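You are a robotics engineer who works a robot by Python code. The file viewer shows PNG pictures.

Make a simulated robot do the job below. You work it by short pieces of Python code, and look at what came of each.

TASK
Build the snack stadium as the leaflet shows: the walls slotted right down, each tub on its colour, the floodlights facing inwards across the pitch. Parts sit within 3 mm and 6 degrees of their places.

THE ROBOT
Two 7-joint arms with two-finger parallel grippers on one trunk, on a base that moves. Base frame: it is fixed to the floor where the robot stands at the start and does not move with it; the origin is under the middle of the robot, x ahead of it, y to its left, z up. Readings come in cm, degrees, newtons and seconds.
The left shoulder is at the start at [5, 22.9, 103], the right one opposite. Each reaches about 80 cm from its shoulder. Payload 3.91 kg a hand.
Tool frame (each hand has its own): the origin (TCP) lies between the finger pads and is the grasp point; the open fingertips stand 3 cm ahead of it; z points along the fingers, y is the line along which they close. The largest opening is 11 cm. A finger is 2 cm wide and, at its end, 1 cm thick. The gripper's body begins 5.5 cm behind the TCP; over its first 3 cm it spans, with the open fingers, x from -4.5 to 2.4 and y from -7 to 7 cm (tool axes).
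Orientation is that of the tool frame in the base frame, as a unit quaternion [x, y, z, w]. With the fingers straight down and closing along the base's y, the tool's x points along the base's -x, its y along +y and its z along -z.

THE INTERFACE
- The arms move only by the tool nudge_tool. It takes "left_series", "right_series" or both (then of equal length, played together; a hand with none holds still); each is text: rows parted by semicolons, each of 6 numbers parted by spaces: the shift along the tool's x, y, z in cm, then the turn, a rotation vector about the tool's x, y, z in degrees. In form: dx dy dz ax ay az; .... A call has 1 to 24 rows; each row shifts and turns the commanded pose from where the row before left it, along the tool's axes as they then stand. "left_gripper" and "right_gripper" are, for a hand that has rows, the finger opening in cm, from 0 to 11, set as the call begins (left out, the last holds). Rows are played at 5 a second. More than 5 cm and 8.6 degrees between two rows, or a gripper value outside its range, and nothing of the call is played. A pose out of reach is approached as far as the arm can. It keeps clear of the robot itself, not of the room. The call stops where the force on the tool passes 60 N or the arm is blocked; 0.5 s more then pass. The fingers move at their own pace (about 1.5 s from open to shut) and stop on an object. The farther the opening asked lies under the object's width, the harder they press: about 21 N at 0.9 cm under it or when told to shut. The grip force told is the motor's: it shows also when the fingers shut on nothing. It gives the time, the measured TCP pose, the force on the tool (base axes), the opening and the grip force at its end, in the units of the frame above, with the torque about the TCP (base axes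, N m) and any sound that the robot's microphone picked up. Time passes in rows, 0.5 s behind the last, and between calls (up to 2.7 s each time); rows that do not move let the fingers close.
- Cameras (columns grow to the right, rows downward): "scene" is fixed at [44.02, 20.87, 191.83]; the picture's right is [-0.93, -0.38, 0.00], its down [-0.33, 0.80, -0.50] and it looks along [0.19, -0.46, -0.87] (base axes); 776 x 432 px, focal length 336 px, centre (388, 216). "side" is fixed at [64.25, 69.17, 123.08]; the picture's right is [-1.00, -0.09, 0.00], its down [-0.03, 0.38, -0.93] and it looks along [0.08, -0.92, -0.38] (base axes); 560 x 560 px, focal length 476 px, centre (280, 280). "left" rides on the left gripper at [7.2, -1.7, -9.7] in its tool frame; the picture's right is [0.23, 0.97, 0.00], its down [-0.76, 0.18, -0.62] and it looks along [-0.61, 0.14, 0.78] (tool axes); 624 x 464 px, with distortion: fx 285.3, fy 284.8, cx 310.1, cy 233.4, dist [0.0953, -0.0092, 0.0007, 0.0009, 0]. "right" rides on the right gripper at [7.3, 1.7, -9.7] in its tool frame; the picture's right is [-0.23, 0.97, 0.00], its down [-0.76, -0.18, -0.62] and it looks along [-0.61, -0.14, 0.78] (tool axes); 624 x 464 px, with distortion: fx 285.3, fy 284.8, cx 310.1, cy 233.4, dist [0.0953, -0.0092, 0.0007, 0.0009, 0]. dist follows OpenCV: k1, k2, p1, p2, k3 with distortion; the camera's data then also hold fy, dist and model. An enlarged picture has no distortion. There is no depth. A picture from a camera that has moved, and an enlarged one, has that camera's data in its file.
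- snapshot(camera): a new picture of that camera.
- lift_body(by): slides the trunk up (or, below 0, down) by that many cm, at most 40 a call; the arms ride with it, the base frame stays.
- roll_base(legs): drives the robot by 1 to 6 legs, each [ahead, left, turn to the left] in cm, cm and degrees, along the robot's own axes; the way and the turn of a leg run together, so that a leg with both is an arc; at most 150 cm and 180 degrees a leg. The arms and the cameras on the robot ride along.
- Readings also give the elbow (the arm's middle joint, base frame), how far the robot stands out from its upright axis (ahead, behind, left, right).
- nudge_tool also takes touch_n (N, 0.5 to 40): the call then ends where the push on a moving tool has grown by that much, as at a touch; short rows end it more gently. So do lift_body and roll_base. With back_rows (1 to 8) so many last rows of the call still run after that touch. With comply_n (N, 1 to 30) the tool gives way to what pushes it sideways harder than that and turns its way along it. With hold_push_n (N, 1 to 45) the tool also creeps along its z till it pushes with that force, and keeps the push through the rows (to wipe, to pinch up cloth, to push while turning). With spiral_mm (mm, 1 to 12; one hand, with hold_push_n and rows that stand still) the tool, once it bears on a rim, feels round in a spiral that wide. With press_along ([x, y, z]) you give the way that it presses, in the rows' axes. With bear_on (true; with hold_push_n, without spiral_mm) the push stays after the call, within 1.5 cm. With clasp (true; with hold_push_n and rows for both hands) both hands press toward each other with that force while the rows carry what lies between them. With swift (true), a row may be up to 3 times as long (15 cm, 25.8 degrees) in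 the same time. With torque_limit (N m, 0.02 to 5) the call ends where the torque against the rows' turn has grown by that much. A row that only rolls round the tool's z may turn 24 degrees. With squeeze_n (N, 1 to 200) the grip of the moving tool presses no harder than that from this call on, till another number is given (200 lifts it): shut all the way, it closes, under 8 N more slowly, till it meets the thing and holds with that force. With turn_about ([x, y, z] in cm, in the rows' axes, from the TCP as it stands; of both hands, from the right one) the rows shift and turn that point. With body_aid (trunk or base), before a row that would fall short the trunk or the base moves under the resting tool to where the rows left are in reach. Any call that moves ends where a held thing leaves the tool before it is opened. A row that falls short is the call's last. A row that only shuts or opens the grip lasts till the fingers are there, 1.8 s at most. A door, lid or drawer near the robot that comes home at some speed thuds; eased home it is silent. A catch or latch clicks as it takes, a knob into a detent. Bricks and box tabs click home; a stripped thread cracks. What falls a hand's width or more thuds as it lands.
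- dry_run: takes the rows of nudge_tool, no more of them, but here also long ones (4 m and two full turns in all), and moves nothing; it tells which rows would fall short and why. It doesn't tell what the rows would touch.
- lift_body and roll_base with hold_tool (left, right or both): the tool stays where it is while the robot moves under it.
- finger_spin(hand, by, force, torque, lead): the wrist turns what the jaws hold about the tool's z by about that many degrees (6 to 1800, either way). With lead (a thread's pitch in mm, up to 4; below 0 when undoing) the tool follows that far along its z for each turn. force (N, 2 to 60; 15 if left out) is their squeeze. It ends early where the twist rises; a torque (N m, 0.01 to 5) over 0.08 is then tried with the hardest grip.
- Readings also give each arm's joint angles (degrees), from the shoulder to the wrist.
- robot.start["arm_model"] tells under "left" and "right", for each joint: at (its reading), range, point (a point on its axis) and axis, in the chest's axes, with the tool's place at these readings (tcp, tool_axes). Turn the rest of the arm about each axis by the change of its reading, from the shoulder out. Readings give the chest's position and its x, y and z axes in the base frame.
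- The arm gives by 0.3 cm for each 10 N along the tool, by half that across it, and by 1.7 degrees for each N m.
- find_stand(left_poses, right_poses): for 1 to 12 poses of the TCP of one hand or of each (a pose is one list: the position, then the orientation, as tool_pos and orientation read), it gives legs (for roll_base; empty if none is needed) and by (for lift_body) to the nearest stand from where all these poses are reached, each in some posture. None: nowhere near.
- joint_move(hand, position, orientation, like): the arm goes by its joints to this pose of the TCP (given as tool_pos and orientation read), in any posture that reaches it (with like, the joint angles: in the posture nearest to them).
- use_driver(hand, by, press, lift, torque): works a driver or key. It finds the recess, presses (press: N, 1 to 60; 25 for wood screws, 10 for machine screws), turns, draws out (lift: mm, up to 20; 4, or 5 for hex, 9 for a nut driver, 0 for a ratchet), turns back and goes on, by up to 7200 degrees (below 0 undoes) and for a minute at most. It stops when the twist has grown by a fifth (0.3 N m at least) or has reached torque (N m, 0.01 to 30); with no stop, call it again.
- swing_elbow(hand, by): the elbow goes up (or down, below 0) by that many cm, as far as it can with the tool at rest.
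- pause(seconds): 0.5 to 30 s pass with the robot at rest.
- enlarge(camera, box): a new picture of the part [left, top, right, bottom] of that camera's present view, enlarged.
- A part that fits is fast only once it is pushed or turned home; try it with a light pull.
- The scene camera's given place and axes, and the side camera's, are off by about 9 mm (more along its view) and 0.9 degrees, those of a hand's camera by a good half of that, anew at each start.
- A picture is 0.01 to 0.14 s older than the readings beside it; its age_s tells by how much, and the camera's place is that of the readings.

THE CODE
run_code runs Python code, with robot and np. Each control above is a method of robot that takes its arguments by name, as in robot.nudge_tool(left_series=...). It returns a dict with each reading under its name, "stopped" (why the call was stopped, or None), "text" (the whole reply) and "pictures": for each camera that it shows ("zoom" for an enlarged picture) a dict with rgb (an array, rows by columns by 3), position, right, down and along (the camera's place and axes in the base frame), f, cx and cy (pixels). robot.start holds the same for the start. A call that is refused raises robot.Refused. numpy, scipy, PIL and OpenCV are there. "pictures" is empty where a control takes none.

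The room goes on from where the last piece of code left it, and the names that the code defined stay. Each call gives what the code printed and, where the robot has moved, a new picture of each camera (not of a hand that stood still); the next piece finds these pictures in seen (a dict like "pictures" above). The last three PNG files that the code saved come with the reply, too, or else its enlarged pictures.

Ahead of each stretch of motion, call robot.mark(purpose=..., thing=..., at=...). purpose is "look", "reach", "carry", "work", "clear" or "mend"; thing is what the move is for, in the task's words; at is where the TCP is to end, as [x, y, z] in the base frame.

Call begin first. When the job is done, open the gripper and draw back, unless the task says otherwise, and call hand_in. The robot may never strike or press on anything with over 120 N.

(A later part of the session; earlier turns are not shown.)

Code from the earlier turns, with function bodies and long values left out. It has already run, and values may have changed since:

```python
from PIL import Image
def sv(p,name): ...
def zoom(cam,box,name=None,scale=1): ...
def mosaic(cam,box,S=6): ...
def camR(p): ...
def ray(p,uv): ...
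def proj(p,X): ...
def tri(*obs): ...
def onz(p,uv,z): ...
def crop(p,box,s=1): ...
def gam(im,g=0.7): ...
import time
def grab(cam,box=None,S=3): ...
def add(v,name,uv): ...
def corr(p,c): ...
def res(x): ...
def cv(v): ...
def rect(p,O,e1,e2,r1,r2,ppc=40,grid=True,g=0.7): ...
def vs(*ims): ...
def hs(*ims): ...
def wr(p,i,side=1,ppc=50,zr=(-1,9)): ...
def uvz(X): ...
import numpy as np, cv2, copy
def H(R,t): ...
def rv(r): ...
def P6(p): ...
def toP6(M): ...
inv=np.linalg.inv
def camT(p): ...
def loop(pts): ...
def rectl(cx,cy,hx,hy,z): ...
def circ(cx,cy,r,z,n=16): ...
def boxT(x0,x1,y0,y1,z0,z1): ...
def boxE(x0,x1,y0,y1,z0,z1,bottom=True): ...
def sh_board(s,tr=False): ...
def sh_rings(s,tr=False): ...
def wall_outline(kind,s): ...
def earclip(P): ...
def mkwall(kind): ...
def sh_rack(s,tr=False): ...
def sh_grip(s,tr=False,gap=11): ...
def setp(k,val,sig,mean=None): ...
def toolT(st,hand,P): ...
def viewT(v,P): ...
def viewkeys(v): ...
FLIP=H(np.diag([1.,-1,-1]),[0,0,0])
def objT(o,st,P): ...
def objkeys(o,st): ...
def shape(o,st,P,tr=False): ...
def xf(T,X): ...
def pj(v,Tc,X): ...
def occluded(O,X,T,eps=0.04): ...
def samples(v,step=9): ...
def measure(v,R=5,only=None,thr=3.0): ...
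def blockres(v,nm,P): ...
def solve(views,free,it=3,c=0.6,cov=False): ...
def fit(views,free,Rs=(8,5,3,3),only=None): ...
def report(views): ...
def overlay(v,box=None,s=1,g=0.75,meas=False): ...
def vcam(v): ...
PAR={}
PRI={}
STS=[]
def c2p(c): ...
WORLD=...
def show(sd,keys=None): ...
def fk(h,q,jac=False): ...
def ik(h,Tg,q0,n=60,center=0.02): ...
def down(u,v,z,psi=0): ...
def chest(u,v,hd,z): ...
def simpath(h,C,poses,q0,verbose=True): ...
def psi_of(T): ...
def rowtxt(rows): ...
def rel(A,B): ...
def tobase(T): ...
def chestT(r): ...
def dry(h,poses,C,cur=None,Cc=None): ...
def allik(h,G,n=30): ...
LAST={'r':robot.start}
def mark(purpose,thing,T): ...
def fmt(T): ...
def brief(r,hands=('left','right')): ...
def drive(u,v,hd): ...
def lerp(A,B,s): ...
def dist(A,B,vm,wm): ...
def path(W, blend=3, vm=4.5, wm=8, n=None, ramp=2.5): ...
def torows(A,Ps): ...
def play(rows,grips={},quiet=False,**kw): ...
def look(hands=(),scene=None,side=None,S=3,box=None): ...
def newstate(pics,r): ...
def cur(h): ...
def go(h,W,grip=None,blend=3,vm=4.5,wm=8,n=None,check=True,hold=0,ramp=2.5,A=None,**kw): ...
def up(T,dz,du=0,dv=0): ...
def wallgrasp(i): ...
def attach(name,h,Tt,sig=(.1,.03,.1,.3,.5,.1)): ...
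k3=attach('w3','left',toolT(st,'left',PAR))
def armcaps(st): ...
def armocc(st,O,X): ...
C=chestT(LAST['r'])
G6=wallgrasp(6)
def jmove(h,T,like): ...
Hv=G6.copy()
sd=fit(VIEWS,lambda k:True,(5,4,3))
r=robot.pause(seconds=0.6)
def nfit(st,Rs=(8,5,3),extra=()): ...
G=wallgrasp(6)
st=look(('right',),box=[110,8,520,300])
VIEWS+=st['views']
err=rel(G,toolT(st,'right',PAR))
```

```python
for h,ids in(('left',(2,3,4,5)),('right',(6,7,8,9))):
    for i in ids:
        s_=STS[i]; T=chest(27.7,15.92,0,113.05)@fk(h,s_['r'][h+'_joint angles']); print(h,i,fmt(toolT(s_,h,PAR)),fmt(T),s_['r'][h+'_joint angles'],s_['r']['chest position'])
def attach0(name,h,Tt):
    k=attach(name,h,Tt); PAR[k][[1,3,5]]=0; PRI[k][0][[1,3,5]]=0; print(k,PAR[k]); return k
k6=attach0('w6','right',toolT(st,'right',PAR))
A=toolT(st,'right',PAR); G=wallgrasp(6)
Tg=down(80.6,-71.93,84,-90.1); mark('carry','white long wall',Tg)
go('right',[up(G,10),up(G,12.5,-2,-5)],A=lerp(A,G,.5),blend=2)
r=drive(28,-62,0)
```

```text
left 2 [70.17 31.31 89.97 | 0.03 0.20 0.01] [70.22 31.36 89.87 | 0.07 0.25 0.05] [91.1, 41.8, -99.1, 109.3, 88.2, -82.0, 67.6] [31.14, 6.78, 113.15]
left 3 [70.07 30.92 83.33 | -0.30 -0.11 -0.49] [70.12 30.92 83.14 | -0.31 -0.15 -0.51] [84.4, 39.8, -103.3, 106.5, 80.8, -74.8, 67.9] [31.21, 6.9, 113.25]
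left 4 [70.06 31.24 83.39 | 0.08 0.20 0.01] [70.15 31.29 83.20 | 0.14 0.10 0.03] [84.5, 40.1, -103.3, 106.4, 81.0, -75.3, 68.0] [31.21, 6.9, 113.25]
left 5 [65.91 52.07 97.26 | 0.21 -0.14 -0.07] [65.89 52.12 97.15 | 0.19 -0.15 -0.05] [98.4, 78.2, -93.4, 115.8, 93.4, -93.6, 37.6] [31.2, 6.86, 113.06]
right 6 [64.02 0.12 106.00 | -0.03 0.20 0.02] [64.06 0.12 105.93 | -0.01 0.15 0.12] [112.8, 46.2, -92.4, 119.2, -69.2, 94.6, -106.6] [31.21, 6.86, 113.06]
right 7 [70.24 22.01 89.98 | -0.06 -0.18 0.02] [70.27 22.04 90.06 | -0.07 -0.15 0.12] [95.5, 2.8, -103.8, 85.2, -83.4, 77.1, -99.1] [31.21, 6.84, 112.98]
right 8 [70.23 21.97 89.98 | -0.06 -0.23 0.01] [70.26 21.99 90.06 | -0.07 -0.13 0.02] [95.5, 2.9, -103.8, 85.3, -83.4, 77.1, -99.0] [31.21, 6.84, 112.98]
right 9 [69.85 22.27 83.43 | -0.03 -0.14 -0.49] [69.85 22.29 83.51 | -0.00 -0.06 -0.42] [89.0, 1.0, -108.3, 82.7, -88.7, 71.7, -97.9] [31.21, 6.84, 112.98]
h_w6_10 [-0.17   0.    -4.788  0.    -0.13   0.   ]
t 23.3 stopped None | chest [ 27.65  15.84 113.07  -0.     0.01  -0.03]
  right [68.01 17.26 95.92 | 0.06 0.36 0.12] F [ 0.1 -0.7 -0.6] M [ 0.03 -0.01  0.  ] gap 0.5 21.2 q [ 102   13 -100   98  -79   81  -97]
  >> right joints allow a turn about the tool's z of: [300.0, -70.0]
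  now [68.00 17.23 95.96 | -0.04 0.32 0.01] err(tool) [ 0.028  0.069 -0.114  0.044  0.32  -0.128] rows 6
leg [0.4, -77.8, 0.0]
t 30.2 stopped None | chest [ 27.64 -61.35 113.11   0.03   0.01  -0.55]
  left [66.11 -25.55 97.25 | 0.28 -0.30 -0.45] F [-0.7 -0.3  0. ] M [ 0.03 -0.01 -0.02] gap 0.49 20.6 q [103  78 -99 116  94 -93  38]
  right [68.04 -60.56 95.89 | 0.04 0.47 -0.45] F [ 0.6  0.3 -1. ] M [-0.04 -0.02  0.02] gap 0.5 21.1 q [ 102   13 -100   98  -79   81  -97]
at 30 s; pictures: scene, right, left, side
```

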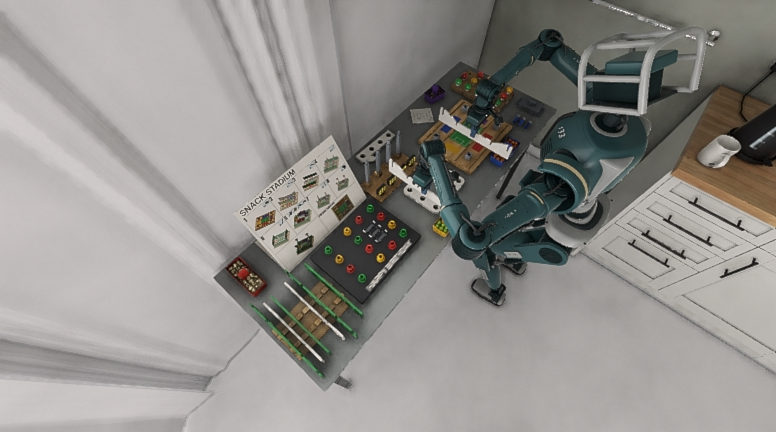

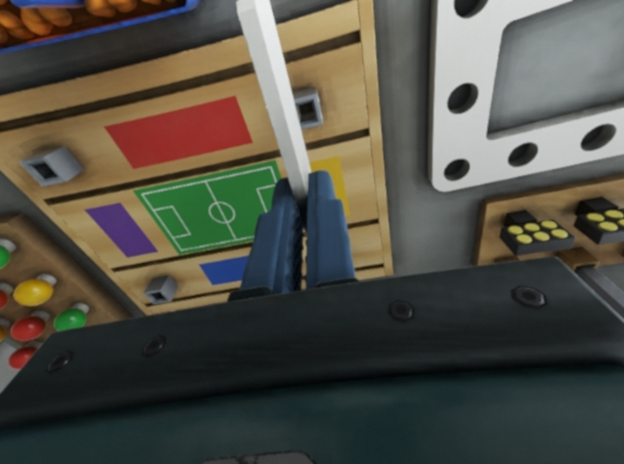

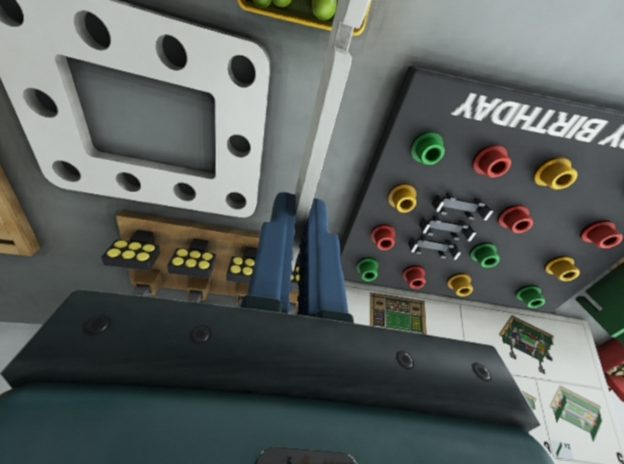

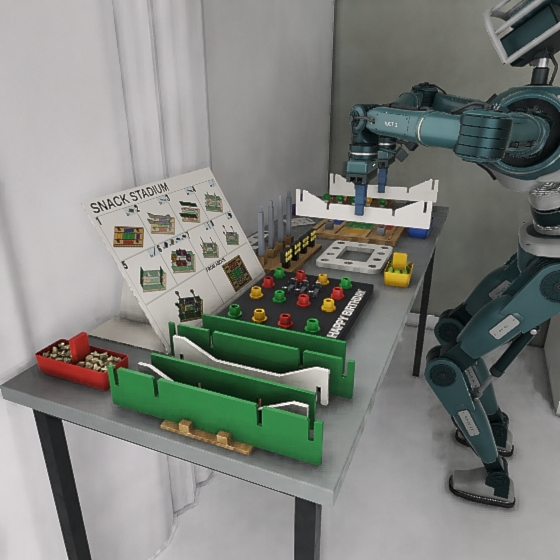

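```python
st=look(('left','right'),scene=[[385,85,514,157],[385,150,514,222]],side=[[285,165,450,245]])
nfit(st,(12,8,5),(k3,k6)); VIEWS+=st['views']
t=time.time();sd=fit(VIEWS,lambda k:True,(4,3)); print(time.time()-t); report(st['views']); show(sd,lambda k:k[0] in 'cbhs' or k.endswith('_%d'%st['id']))
overlay(st['views'][1],s=.8).save('a.png'); hs(overlay(st['views'][2]),overlay(st['views'][4])).save('b.png')
```

```text
9.288454532623291
left 10 board:5/0.21 rings:197/0.21 holes:182/0.13 gripL:58/1.26 w3:92/0.50 w7:20/0.32
right 10 board:582/0.20 holes:85/0.15 gripR:57/1.09 w6:53/0.48
scene 10 board:204/0.12 w6:155/0.21
scene 10 board:62/0.12 holes:39/0.11 w3:79/0.18 w6:8/0.24
side 10 board:194/0.21 holes:12/0.10 gripL:5/0.20 gripR:3/0.05 w3:139/0.17 w6:58/0.16
c_scene [ 0.56   0.658 -2.399 -0.389  0.208 -0.23 ] sd [0.042 0.046 0.049 0.018 0.02  0.024]
c_side [ 0.227  0.413  0.085  0.242 -0.309 -0.038] sd [0.042 0.046 0.034 0.012 0.025 0.013]
c_left [ 0.531 -0.704 -1.275  0.379  0.357  0.153] sd [0.008 0.028 0.034 0.031 0.031 0.032]
c_right [ 0.247  0.164  0.027  0.479 -0.13  -0.206] sd [0.009 0.028 0.034 0.033 0.033 0.032]
s_board [ 4.471  7.482  1.985  5.985  8.493  3.481  1.983 11.502  4.997 11.992  0.364 16.506  8.494 11.511  1.146  2.414  0.8    0.     0.   ] sd 
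board [ 75.621 -71.901  79.619   0.001   0.022  -0.09 ] sd [0.042 0.03  0.048 0.014 0.014 0.028]
holes [ 0.     0.    79.405  0.003 -0.002  0.   ] sd [0.    0.    0.049 0.014 0.014 0.   ]
s_wall [ 0.293  0.373 16.371 13.366  6.548  5.927  7.992 14.987  5.004 11.99   3.759  3.13   0.239] sd 
s_grip [0.991 3.003 0.078] sd [0.005 0.041 0.003]
h_w3_5 [-0.015  0.004 -4.732  0.065 -0.121 -0.061] sd [0.009 0.005 0.043 0.054 0.039 0.038]
h_w6_10 [-0.169 -0.01  -4.813 -0.138 -0.063  0.047] sd [0.009 0.006 0.043 0.077 0.059 0.048]
n_left_10 [ 0.109 -0.012 -0.055  0.01   0.056  0.02 ] sd [0.024 0.021 0.022 0.029 0.031 0.027]
n_right_10 [-0.027  0.019 -0.016  0.003  0.028 -0.004] sd [0.037 0.027 0.026 0.031 0.036 0.029]
at 30 s; pictures: a.png, b.png
```

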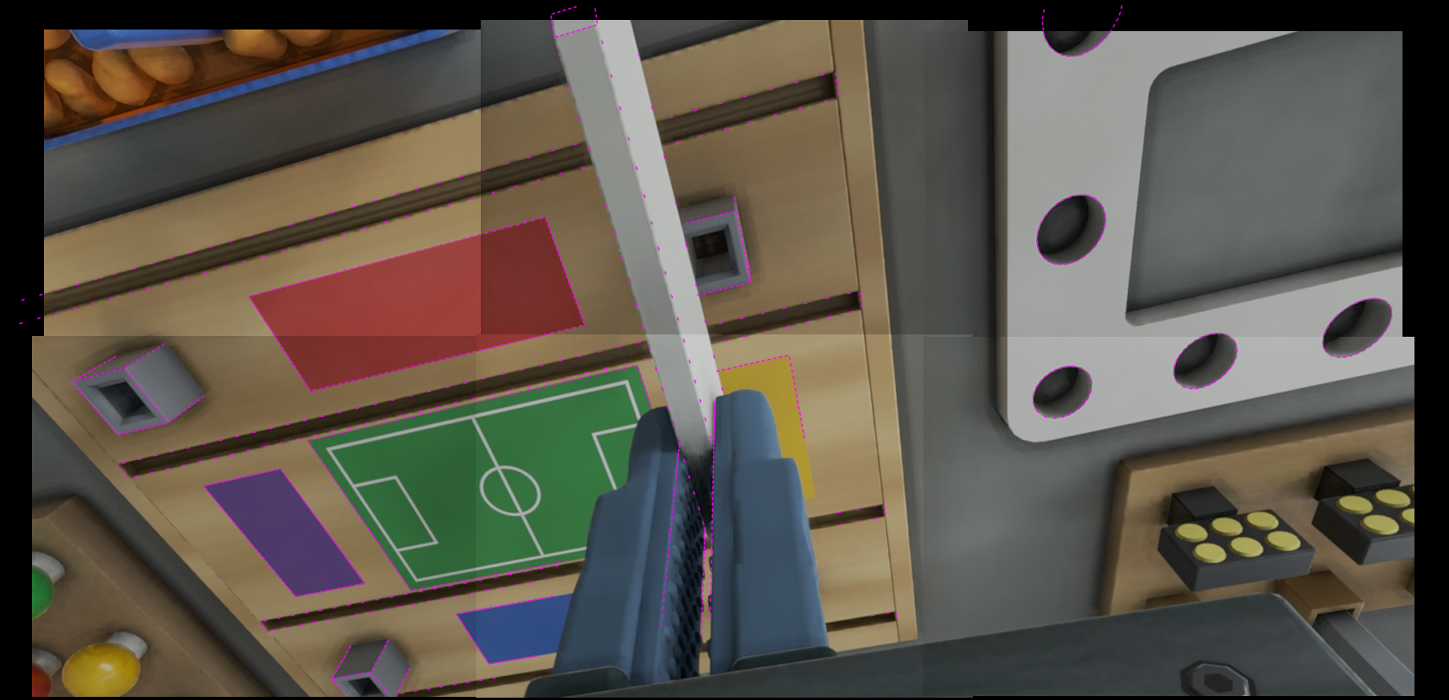

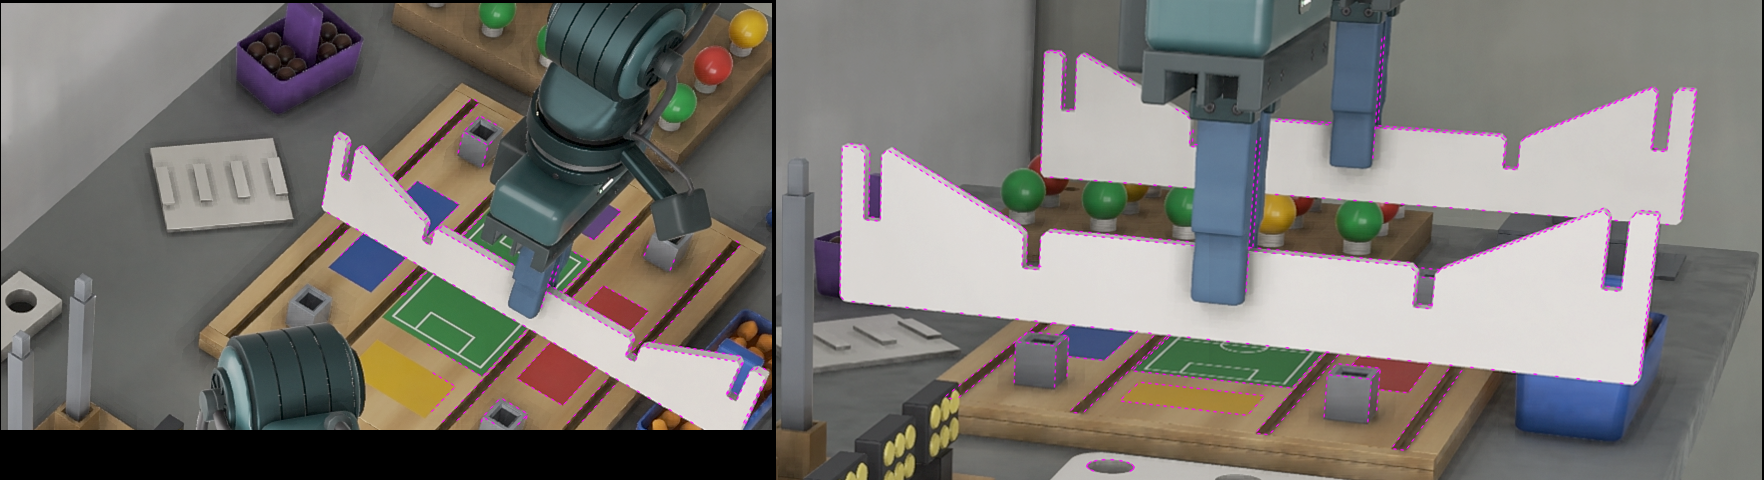

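```python
def Bd(): return P6(PAR[WORLD['board']['key']])
def toolfor(name,Tobj): return Tobj@inv(P6(PAR[WORLD[name]['key']]))@FLIP
def objnow(name,st): return objT(st['world'][name],st,PAR)
def slot(x,y,z,yaw): return Bd()@P6([x,y,z,0,0,yaw])
def inboard(T): return toP6(inv(Bd())@T)
Hv=toolfor('w6',slot(5,0,0.6,90)); print(fmt(Hv))
go('right',[up(Hv,7),Hv],A=toolT(st,'right',PAR),blend=5)
st=look(('right',),scene=[[405,90,534,162]],side=[[300,180,393,273]])
nfit(st,(8,5,3)); VIEWS+=st['views']
sd=fit(VIEWS,lambda k:True,(3,)); report(st['views']); show(sd,lambda k:k[0] in 'cbh' or k.endswith('_%d'%st['id']))
print('wall in board',inboard(objnow('w6',st)))
overlay(st['views'][0],s=.8).save('a.png'); hs(overlay(st['views'][1]),overlay(st['views'][2])).save('b.png')
```

```text
[80.62 -71.73 85.03 | -0.16 -0.06 -90.14]
t 33.6 stopped None | chest [ 27.62 -61.3  112.9    0.     0.    -0.55]
  right [80.69 -71.77 84.91 | -0.16 -0.02 -90.16] F [ 0.2 -0.7 -1.4] M [ 0.02 -0.02  0.03] gap 0.5 21.1 q [  92   20 -111   75  -82   71  -37]
  >> right joints allow a turn about the tool's z of: [210.0, -130.0]
  now [80.76 -71.74 84.89 | -0.13 -0.06 -90.15] err(tool) [-0.001  0.14   0.142 -0.026  0.005  0.011] rows 15
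right 11 board:411/0.20 gripR:59/0.68 w6:55/0.21
scene 11 board:266/0.12 w6:32/0.27
side 11 board:156/0.24 rings:1/0.11 holes:160/0.07 gripL:5/0.19 gripR:5/0.07 w3:84/0.13 w6:27/0.13
c_scene [ 0.58   0.643 -2.398 -0.391  0.192 -0.254] sd [0.04  0.043 0.048 0.016 0.018 0.021]
c_side [ 0.256  0.422  0.08   0.246 -0.333 -0.049] sd [0.039 0.045 0.033 0.011 0.021 0.012]
c_left [ 0.528 -0.711 -1.271  0.373  0.372  0.13 ] sd [0.008 0.028 0.034 0.03  0.03  0.031]
c_right [ 0.248  0.164  0.028  0.476 -0.127 -0.232] sd [0.008 0.027 0.033 0.031 0.029 0.029]
board [ 75.666 -71.897  79.622   0.002   0.019  -0.065] sd [0.033 0.026 0.047 0.014 0.013 0.024]
holes [ 0.     0.    79.407  0.002  0.001  0.   ] sd [0.    0.    0.048 0.013 0.012 0.   ]
h_w3_5 [-0.016  0.004 -4.735  0.049 -0.118 -0.03 ] sd [0.008 0.005 0.043 0.053 0.036 0.036]
h_w6_10 [-0.167 -0.005 -4.798 -0.123 -0.126  0.016] sd [0.008 0.005 0.043 0.054 0.045 0.036]
n_left_11 [ 0.004  0.036 -0.007 -0.011 -0.006 -0.021] sd [0.024 0.047 0.023 0.069 0.046 0.064]
n_right_11 [-0.017 -0.076 -0.019  0.042  0.024  0.011] sd [0.027 0.033 0.024 0.035 0.041 0.028]
wall in board [ 5.012 -0.021  0.488  0.035 -0.09  89.922]
at 34 s; pictures: scene, right, side, a.png, b.png
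```

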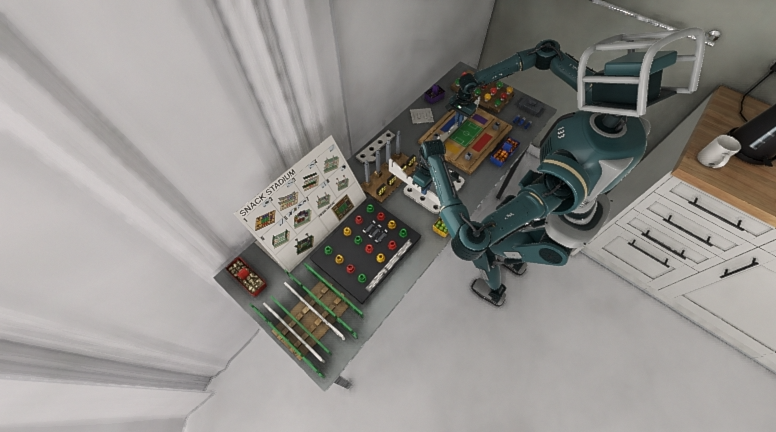

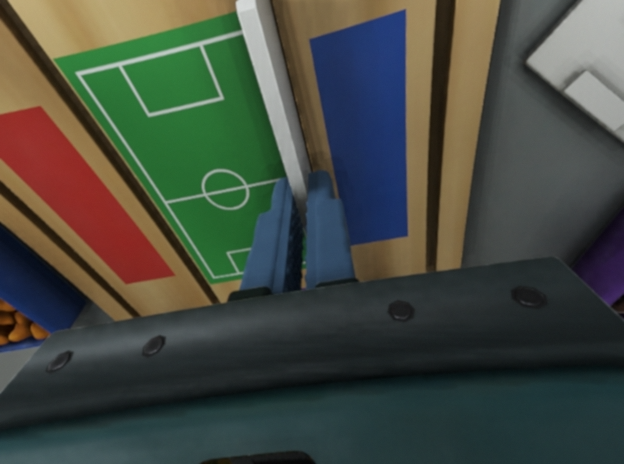

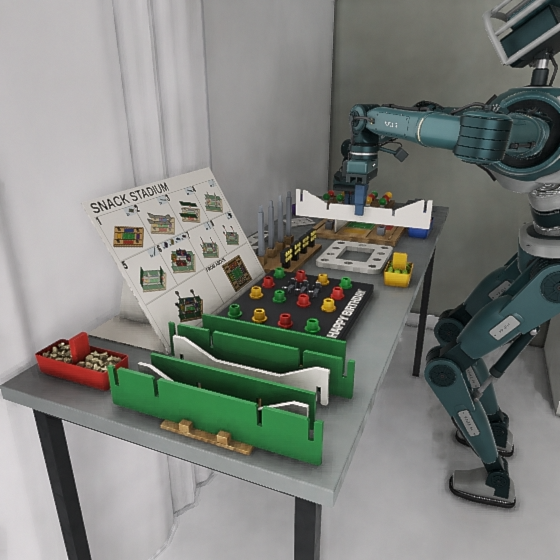

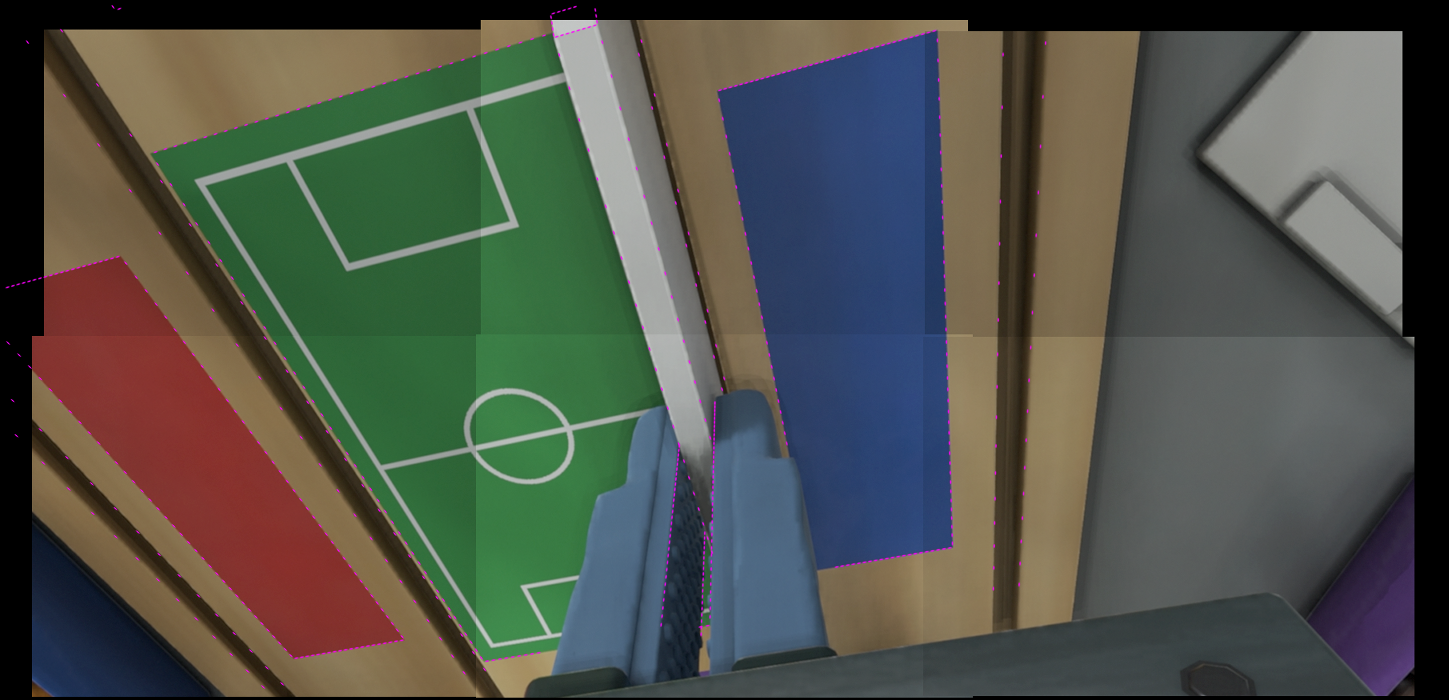

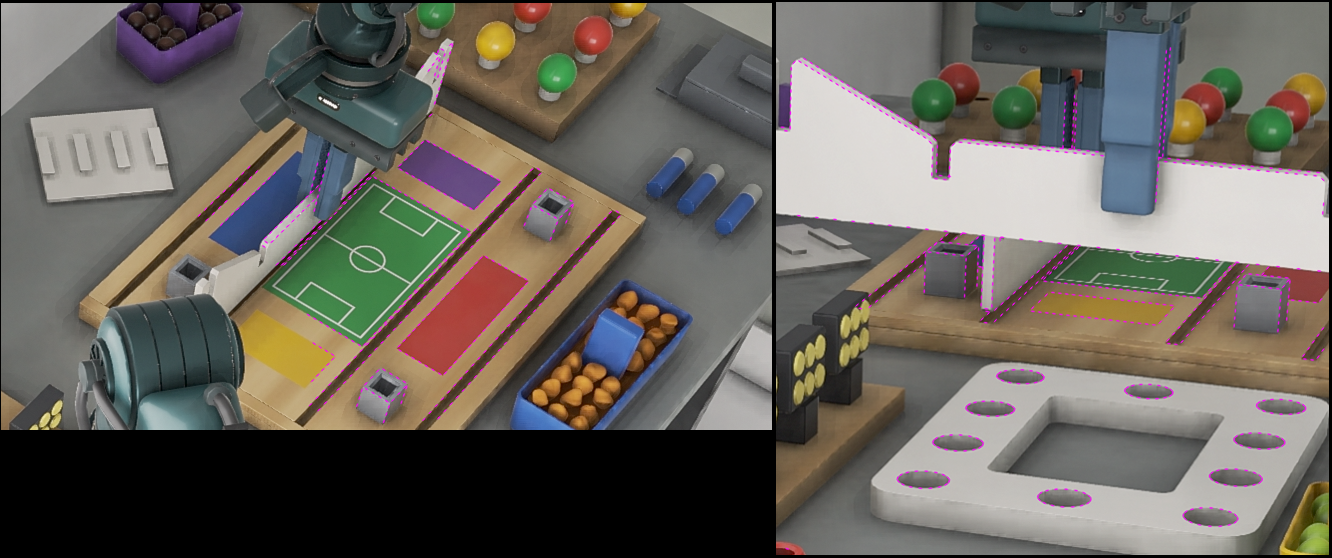

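```python
def lower(h,name,st,Tobj,extra=0.25,gain=1.0,touch=6,step=0.35,**kw):
    A=toolT(st,h,PAR); G=toolfor(name,Tobj); dz=A[2,3]-G[2,3]
    Hc=lerp(A,up(G,dz),gain); n=max(2,int(np.ceil((dz+extra)/step)))
    Ps=[up(Hc,-(dz+extra)*(i+1)/n) for i in range(n)]
    return play({h:torows(A,Ps)},touch_n=touch,**kw)
def chk(h,name,box=[110,8,520,300],scene=None,side=None,free=True,Rs=(8,5,3),g=None):
    st=look((h,),box=box,scene=scene,side=side)
    k=WORLD[name]['key']
    if free:
        k2='h_%s_%d'%(name,st['id']); setp(k2,PAR[k],g or (.05,.02,.1,.3,.4,.1)); WORLD[name]=dict(WORLD[name],key=k2); st['world'][name]=dict(WORLD[name]); k=k2
    sd=nfit(st,Rs,(k,) if free else ()); report(st['views']); print(k,PAR[k],'n',PAR['n_%s_%d'%(h,st['id'])]); print(name,'in board',inboard(objnow(name,st))); return st
lower('right','w6',st,slot(5,0,-.62,90),gain=.5)
st=chk('right','w6',scene=[[405,90,534,162]],side=[[300,180,393,273]])
hs(overlay(st['views'][1]),overlay(st['views'][2])).save('b.png')
```

```text
t 34.8 stopped None | chest [ 27.58 -61.29 112.91   0.    -0.02  -0.55]
  right [80.66 -71.79 83.86 | -0.16 -0.02 -90.07] F [-1.3 -2.   4.6] M [-0.06  0.05 -0.02] gap 0.5 20.8 q [  91   20 -111   75  -83   70  -37]
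  >> right joints allow a turn about the tool's z of: [210.0, -130.0]
right 12 board:275/0.15 gripR:63/0.65 w6:48/0.20
scene 12 board:253/0.13 w6:28/0.21
side 12 board:156/0.23 rings:1/0.10 holes:160/0.07 gripL:8/0.26 gripR:3/0.15 w3:82/0.18 w6:23/0.12
h_w6_12 [-0.166  0.    -4.786 -0.048 -0.091 -0.041] n [ 0.046 -0.057  0.036 -0.014 -0.025  0.015]
w6 in board [ 4.966  0.033 -0.585  0.076 -0.053 89.925]
at 35 s; pictures: scene, right, side, b.png
```

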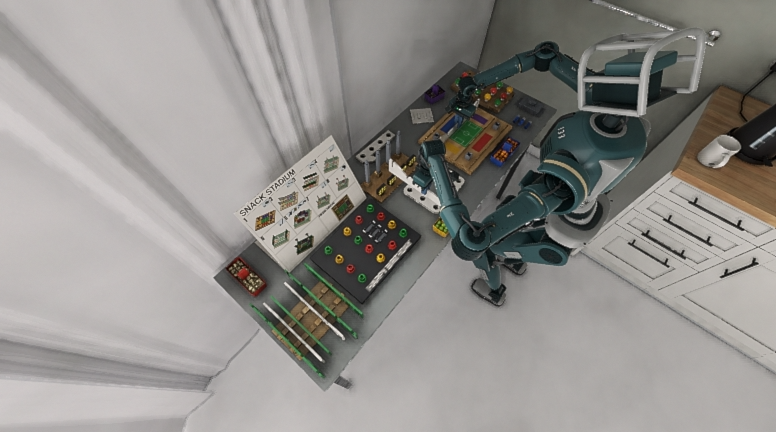

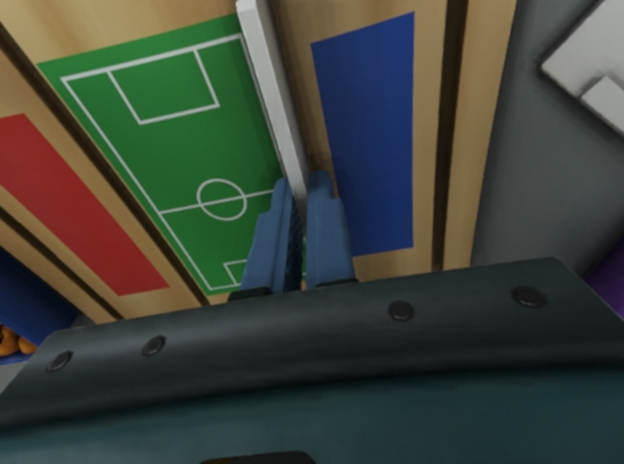

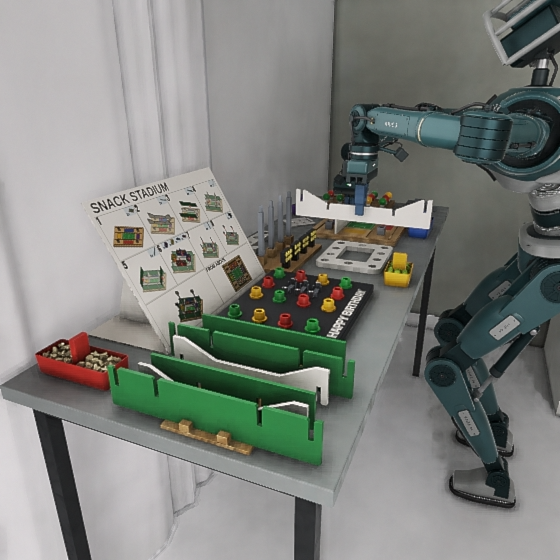

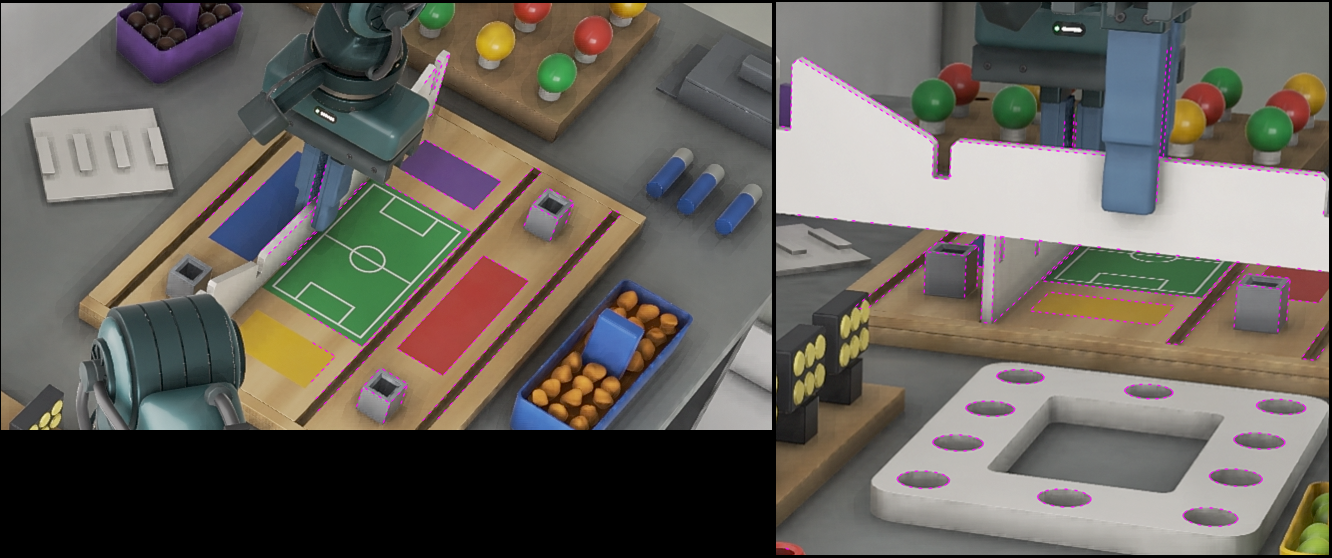

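```python
def detach(name,T,sig=(.05,.05,.02,1,.05,.1)):
    o=dict(WORLD[name]); o.pop('hand',None); k='p_%s_%d'%(name,len(STS)); setp(k,toP6(T),sig); o['key']=k; WORLD[name]=o; return k
def release(h,name,st,gap=1.5,T=None):
    detach(name,objnow(name,st) if T is None else T); play({h:[np.zeros(6)]},{h:gap})
PRK=down(64,-99,97)
mark('clear','white long wall',PRK)
release('right','w6',st)
A=toolT(st,'right',PAR)
go('right',[up(A,10),PRK],A=A,blend=4)
Hv=toolfor('w3',slot(-5,0,0.6,90)); mark('carry','white long wall',up(Hv,-1.2))
go('left',[up(Hv,9),Hv],blend=4)
st=look(('left',),scene=[[405,90,534,162]],side=[[315,180,408,273]])
nfit(st,(8,5,3),[WORLD['w6']['key']]); VIEWS+=st['views']
sd=fit(VIEWS,lambda k:True,(3,)); report(st['views']); show(sd,lambda k:k[0] in 'cbp' or k.endswith('_%d'%st['id']) or k==k3)
print('wall in board',inboard(objnow('w3',st)),inboard(objnow('w6',st)))
overlay(st['views'][0],s=.8).save('a.png'); hs(overlay(st['views'][1]),overlay(st['views'][2])).save('b.png')
```

```text
t 35.8 stopped None | chest [ 27.62 -61.29 112.9    0.     0.    -0.55]
  right [80.66 -71.79 83.85 | -0.25 0.04 -90.07] F [ 0.8 -0.2 -0.4] M [-0.01 -0.03  0.03] gap 1.52 0.0 q [  91   20 -111   75  -83   70  -37]
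  >> right joints allow a turn about the tool's z of: [210.0, -130.0]
t 39.3 stopped None | chest [ 27.59 -61.31 112.9    0.01  -0.01  -0.55]
  right [64.01 -99.06 96.82 | -0.08 -0.24 -0.22] F [-0.6 -0.3  0. ] M [ 0.03 -0.   -0.04] gap 1.52 0.0 q [ 110   81 -106  118  -86   92 -145]
  >> right joints allow a turn about the tool's z of: [310.0, -20.0]
  now [64.11 -98.98 96.85 | -0.15 -0.19 -0.20] err(tool) [-0.107  0.019  0.153  0.146 -0.19   0.196] rows 16
t 42.8 stopped None | chest [ 27.71 -61.29 112.84   0.     0.    -0.55]
  left [70.84 -71.68 84.86 | 0.02 -0.16 -90.07] F [-0.6  0.3  0.1] M [-0.02  0.02  0.01] gap 0.49 20.8 q [  85   -5 -101   74   88  -78  -10]
  >> left joints allow a turn about the tool's z of: [160.0, -180.0]
  now [70.78 -71.76 84.87 | 0.02 -0.12 -90.02] err(tool) [ 0.105  0.109  0.091  0.014 -0.008 -0.018] rows 15
left 13 board:420/0.24 gripL:62/0.53 w3:101/0.36 w6:114/0.46
scene 13 board:142/0.13 w3:4/0.27 w6:28/0.20
side 13 board:282/0.24 holes:160/0.08 gripL:29/0.23 w3:71/0.16 w6:77/0.15
c_scene [ 0.595  0.653 -2.404 -0.384  0.185 -0.258] sd [0.038 0.04  0.036 0.015 0.016 0.018]
c_side [ 0.268  0.417  0.073  0.246 -0.342 -0.051] sd [0.036 0.032 0.031 0.01  0.017 0.011]
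c_left [ 0.528 -0.703 -1.276  0.394  0.374  0.119] sd [0.007 0.019 0.021 0.027 0.028 0.028]
c_right [ 0.248  0.167  0.024  0.473 -0.125 -0.239] sd [0.008 0.018 0.021 0.031 0.029 0.028]
board [ 75.681 -71.904  79.628  -0.006   0.023  -0.061] sd [0.025 0.022 0.02  0.012 0.012 0.02 ]
h_w3_5 [-0.011  0.007 -4.725  0.028 -0.176 -0.036] sd [0.008 0.005 0.026 0.044 0.033 0.031]
p_w6_13 [ 80.615 -71.866  79.034   0.325  -0.016  89.887] sd [0.026 0.022 0.018 0.124 0.031 0.028]
n_left_13 [ 0.035 -0.023 -0.028  0.024  0.145 -0.027] sd [0.022 0.025 0.021 0.032 0.034 0.027]
wall in board [-4.934  0.164  0.541  0.014 -0.204 90.036] [ 4.934  0.043 -0.592  0.303 -0.022 89.948]
at 43 s; pictures: scene, right, left, side, a.png, b.png
```

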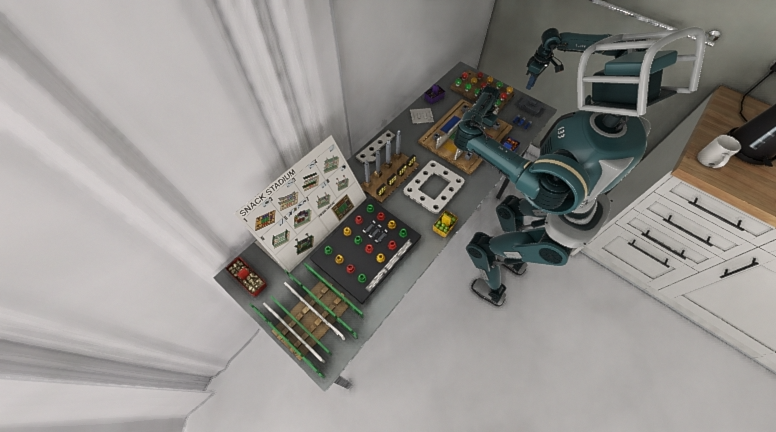

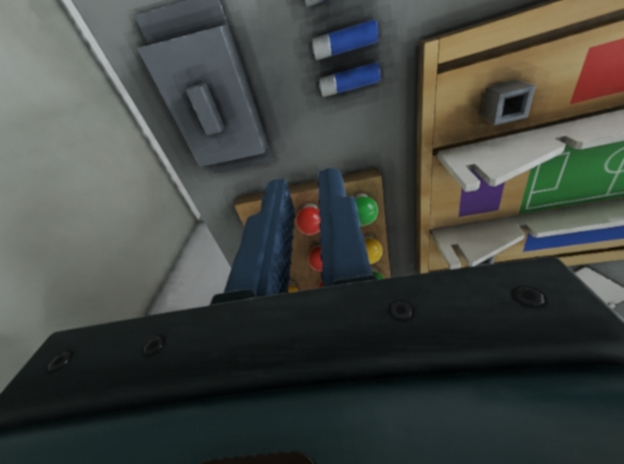

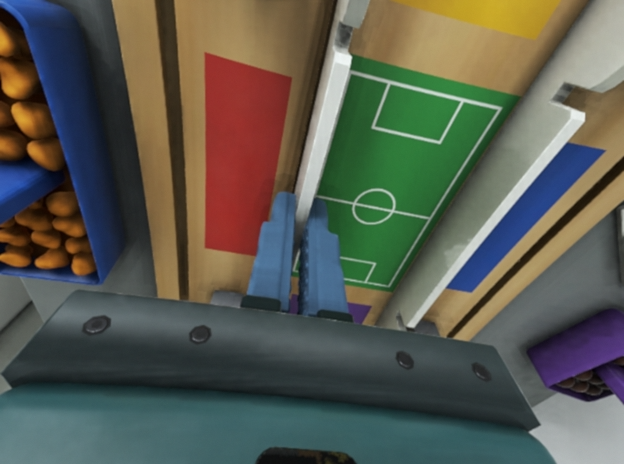

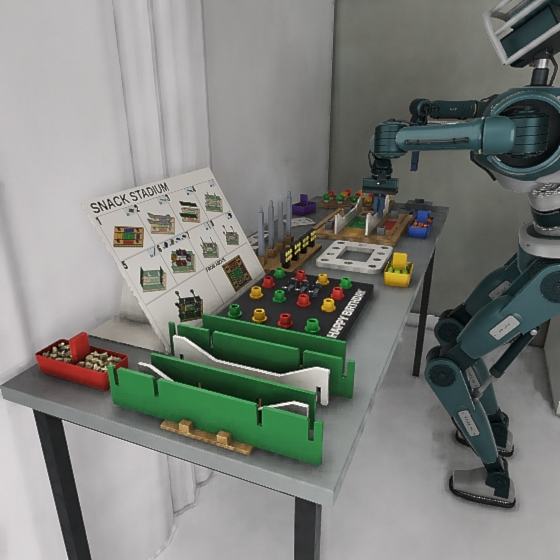

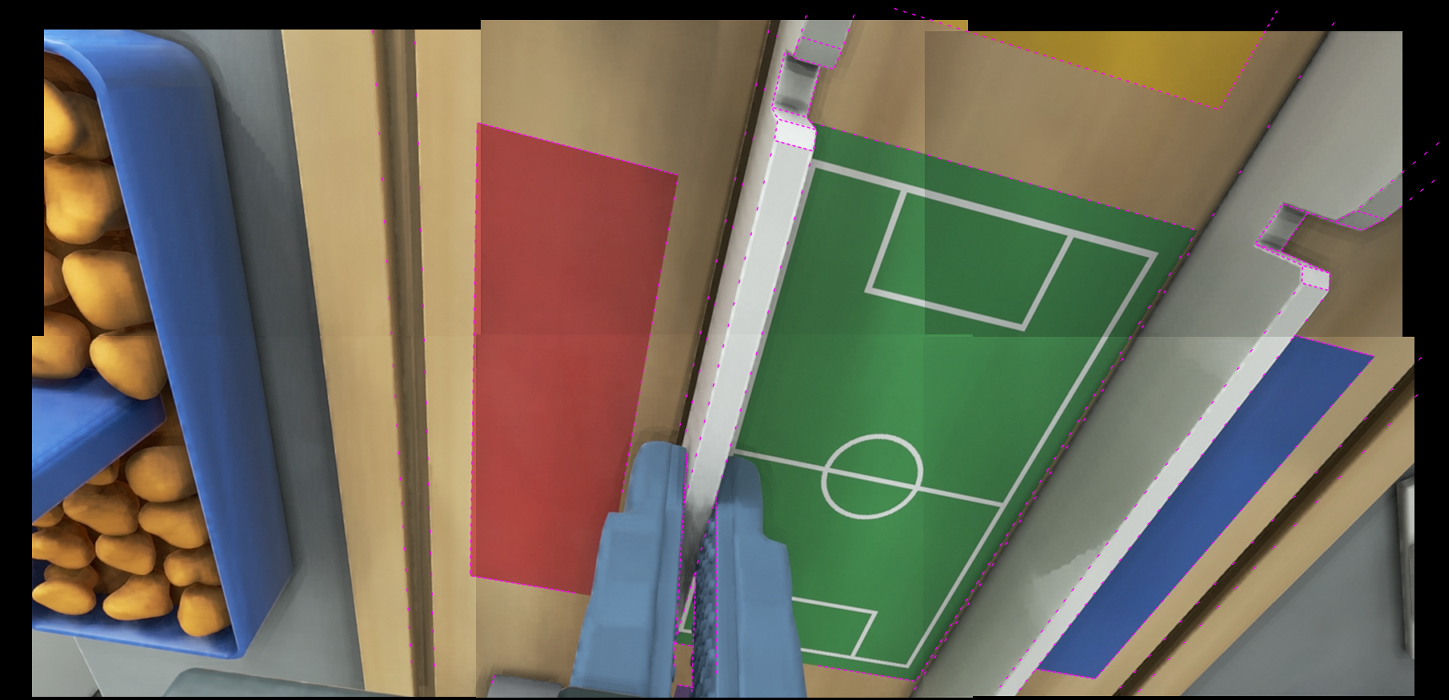

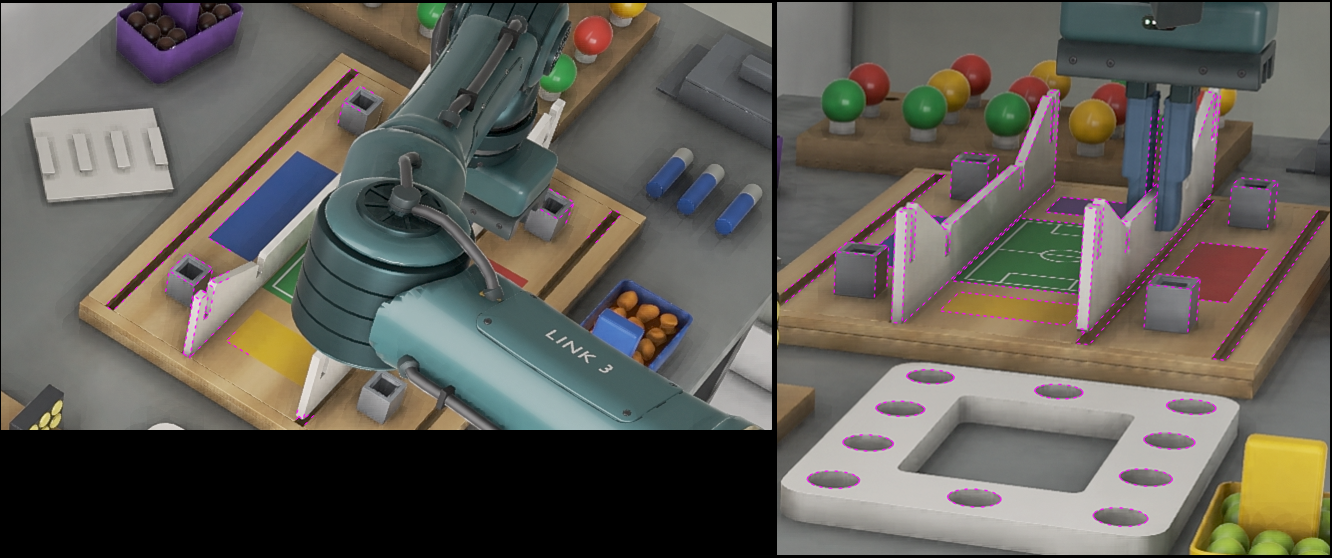

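```python
lower('left','w3',st,slot(-5,0,-.6,90),gain=.8,step=.28)
st=chk('left','w3',side=[[315,180,408,273]])
overlay(st['views'][1]).save('b.png')
```

```text
t 44.0 stopped None | chest [ 27.7  -61.28 112.84  -0.01  -0.01  -0.54]
  left [70.59 -71.92 83.69 | 0.12 -0.23 -90.07] F [0.4 1.2 5.7] M [-0.11 -0.04 -0.06] gap 0.52 22.0 q [  84   -5 -102   73   87  -78  -10]
  >> left joints allow a turn about the tool's z of: [160.0, -180.0]
left 14 board:297/0.23 gripL:63/0.82 w3:91/0.34 w6:34/0.33
side 14 board:284/0.22 holes:160/0.07 gripL:29/0.31 w3:46/0.15 w6:78/0.12
h_w3_14 [-0.008  0.004 -4.709 -0.021 -0.143 -0.088] n [-0.038 -0.026 -0.089  0.009  0.048 -0.039]
w3 in board [-5.059 -0.034 -0.596 -0.09  -0.064 89.995]
at 44 s; pictures: scene, left, side, b.png
```

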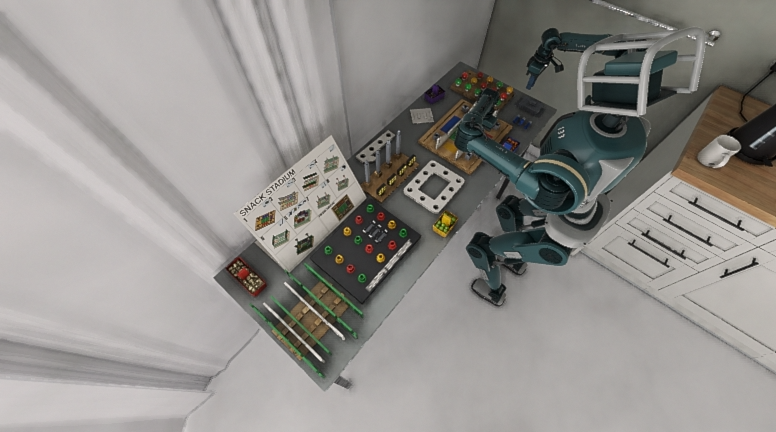

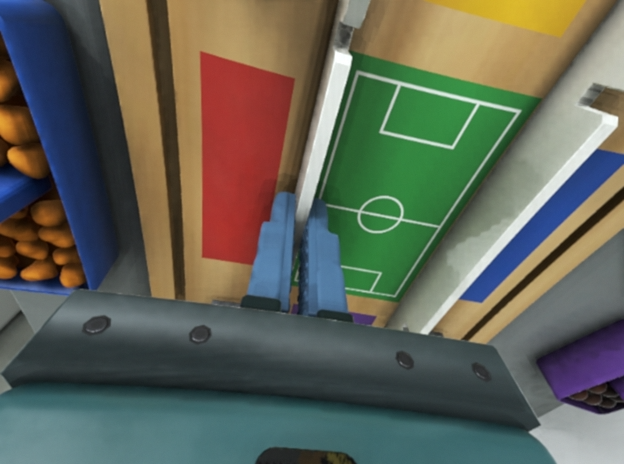

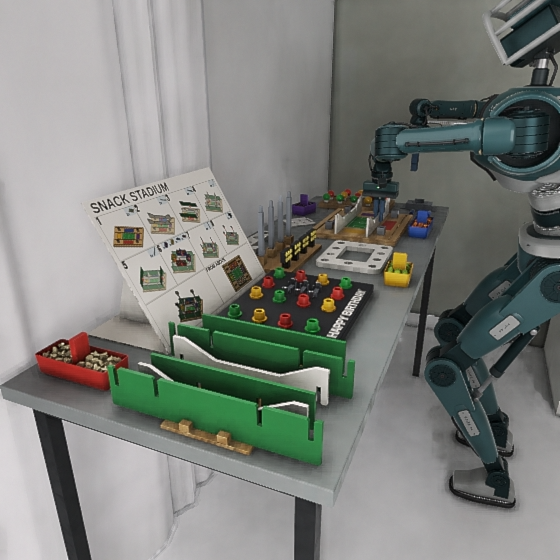

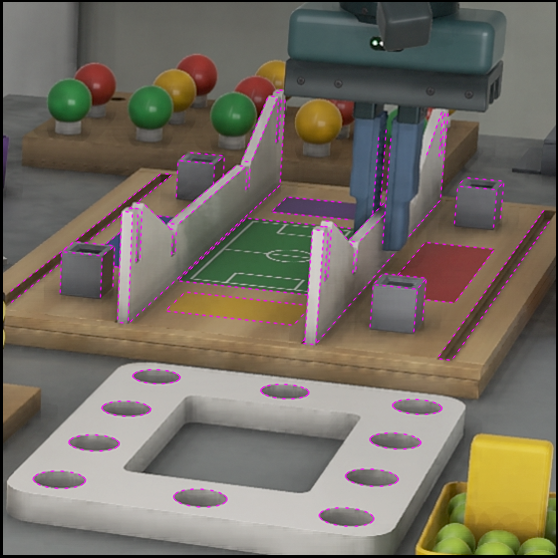

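```python
Tp=down(70,-37.5,95); mark('clear','white long wall',Tp)
release('left','w3',st)
A=toolT(st,'left',PAR)
go('left',[up(A,10),Tp],A=A,blend=4)
mark('reach','green long wall',wallgrasp(0))
r=drive(27.8,16,0)
st=look(('left','right'),scene=[[405,90,534,162]],side=[[315,180,408,273]])
nfit(st,(10,6,4,3),[WORLD['w6']['key'],WORLD['w3']['key']]); report(st['views']); VIEWS+=st['views']
print(inboard(objnow('w3',st)),inboard(objnow('w6',st)), fmt(toolT(st,'left',PAR)))
hs(overlay(st['views'][2]),overlay(st['views'][3])).save('b.png')
```

```text
t 45.0 stopped None | chest [ 27.71 -61.29 112.83   0.     0.    -0.55]
  left [70.59 -71.91 83.68 | 0.02 -0.16 -90.07] F [0.4 0.3 0.1] M [-0.02 -0.01  0.  ] gap 1.54 0.1 q [  84   -5 -102   73   87  -78  -10]
  >> left joints allow a turn about the tool's z of: [160.0, -180.0]
t 48.6 stopped None | chest [ 27.72 -61.3  112.84   0.01   0.    -0.55]
  left [69.96 -37.69 94.72 | -0.26 0.19 -0.33] F [ 0.7 -0.3 -0.2] M [-0.04 -0.01 -0.02] gap 1.54 0.1 q [ 97  57 -97 112  93 -87  56]
  >> left joints allow a turn about the tool's z of: [220.0, -110.0]
  now [70.08 -37.68 94.63 | -0.26 0.17 -0.37] err(tool) [-0.083 -0.179  0.374  0.26   0.168  0.369] rows 16
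leg [-0.3, 77.3, 0.5]
t 55.6 stopped None | chest [ 27.67  15.06 112.9   -0.01   0.     0.14]
  left [69.74 39.23 94.59 | -0.11 -0.02 0.36] F [0.3 0.2 0.7] M [ 0.04  0.   -0.01] gap 1.54 0.0 q [ 97  57 -97 112  93 -87  56]
  right [64.60 -22.29 96.90 | -0.24 0.08 0.48] F [ 0.2  0.1 -0.9] M [-0.    0.01 -0.04] gap 1.52 0.1 q [ 110   81 -106  117  -86   92 -144]
left 15 gripL:80/0.99 w0:160/0.38 w1:93/0.18 w2:104/0.42 w4:193/0.07 w5:172/0.18 w7:87/0.24
right 15 board:65/0.23 rings:147/0.14 holes:144/0.15 gripR:88/0.54 w3:23/0.06 w6:13/0.13
scene 15 board:293/0.13 w3:63/0.16 w6:84/0.14
side 15 
[-5.052 -0.047 -0.591  0.087 -0.029 89.98 ] [ 4.967  0.03  -0.584  0.01  -0.016 89.946] [69.71 39.24 94.60 | -0.23 0.07 0.30]
at 56 s; pictures: scene, right, left, side, b.png
```

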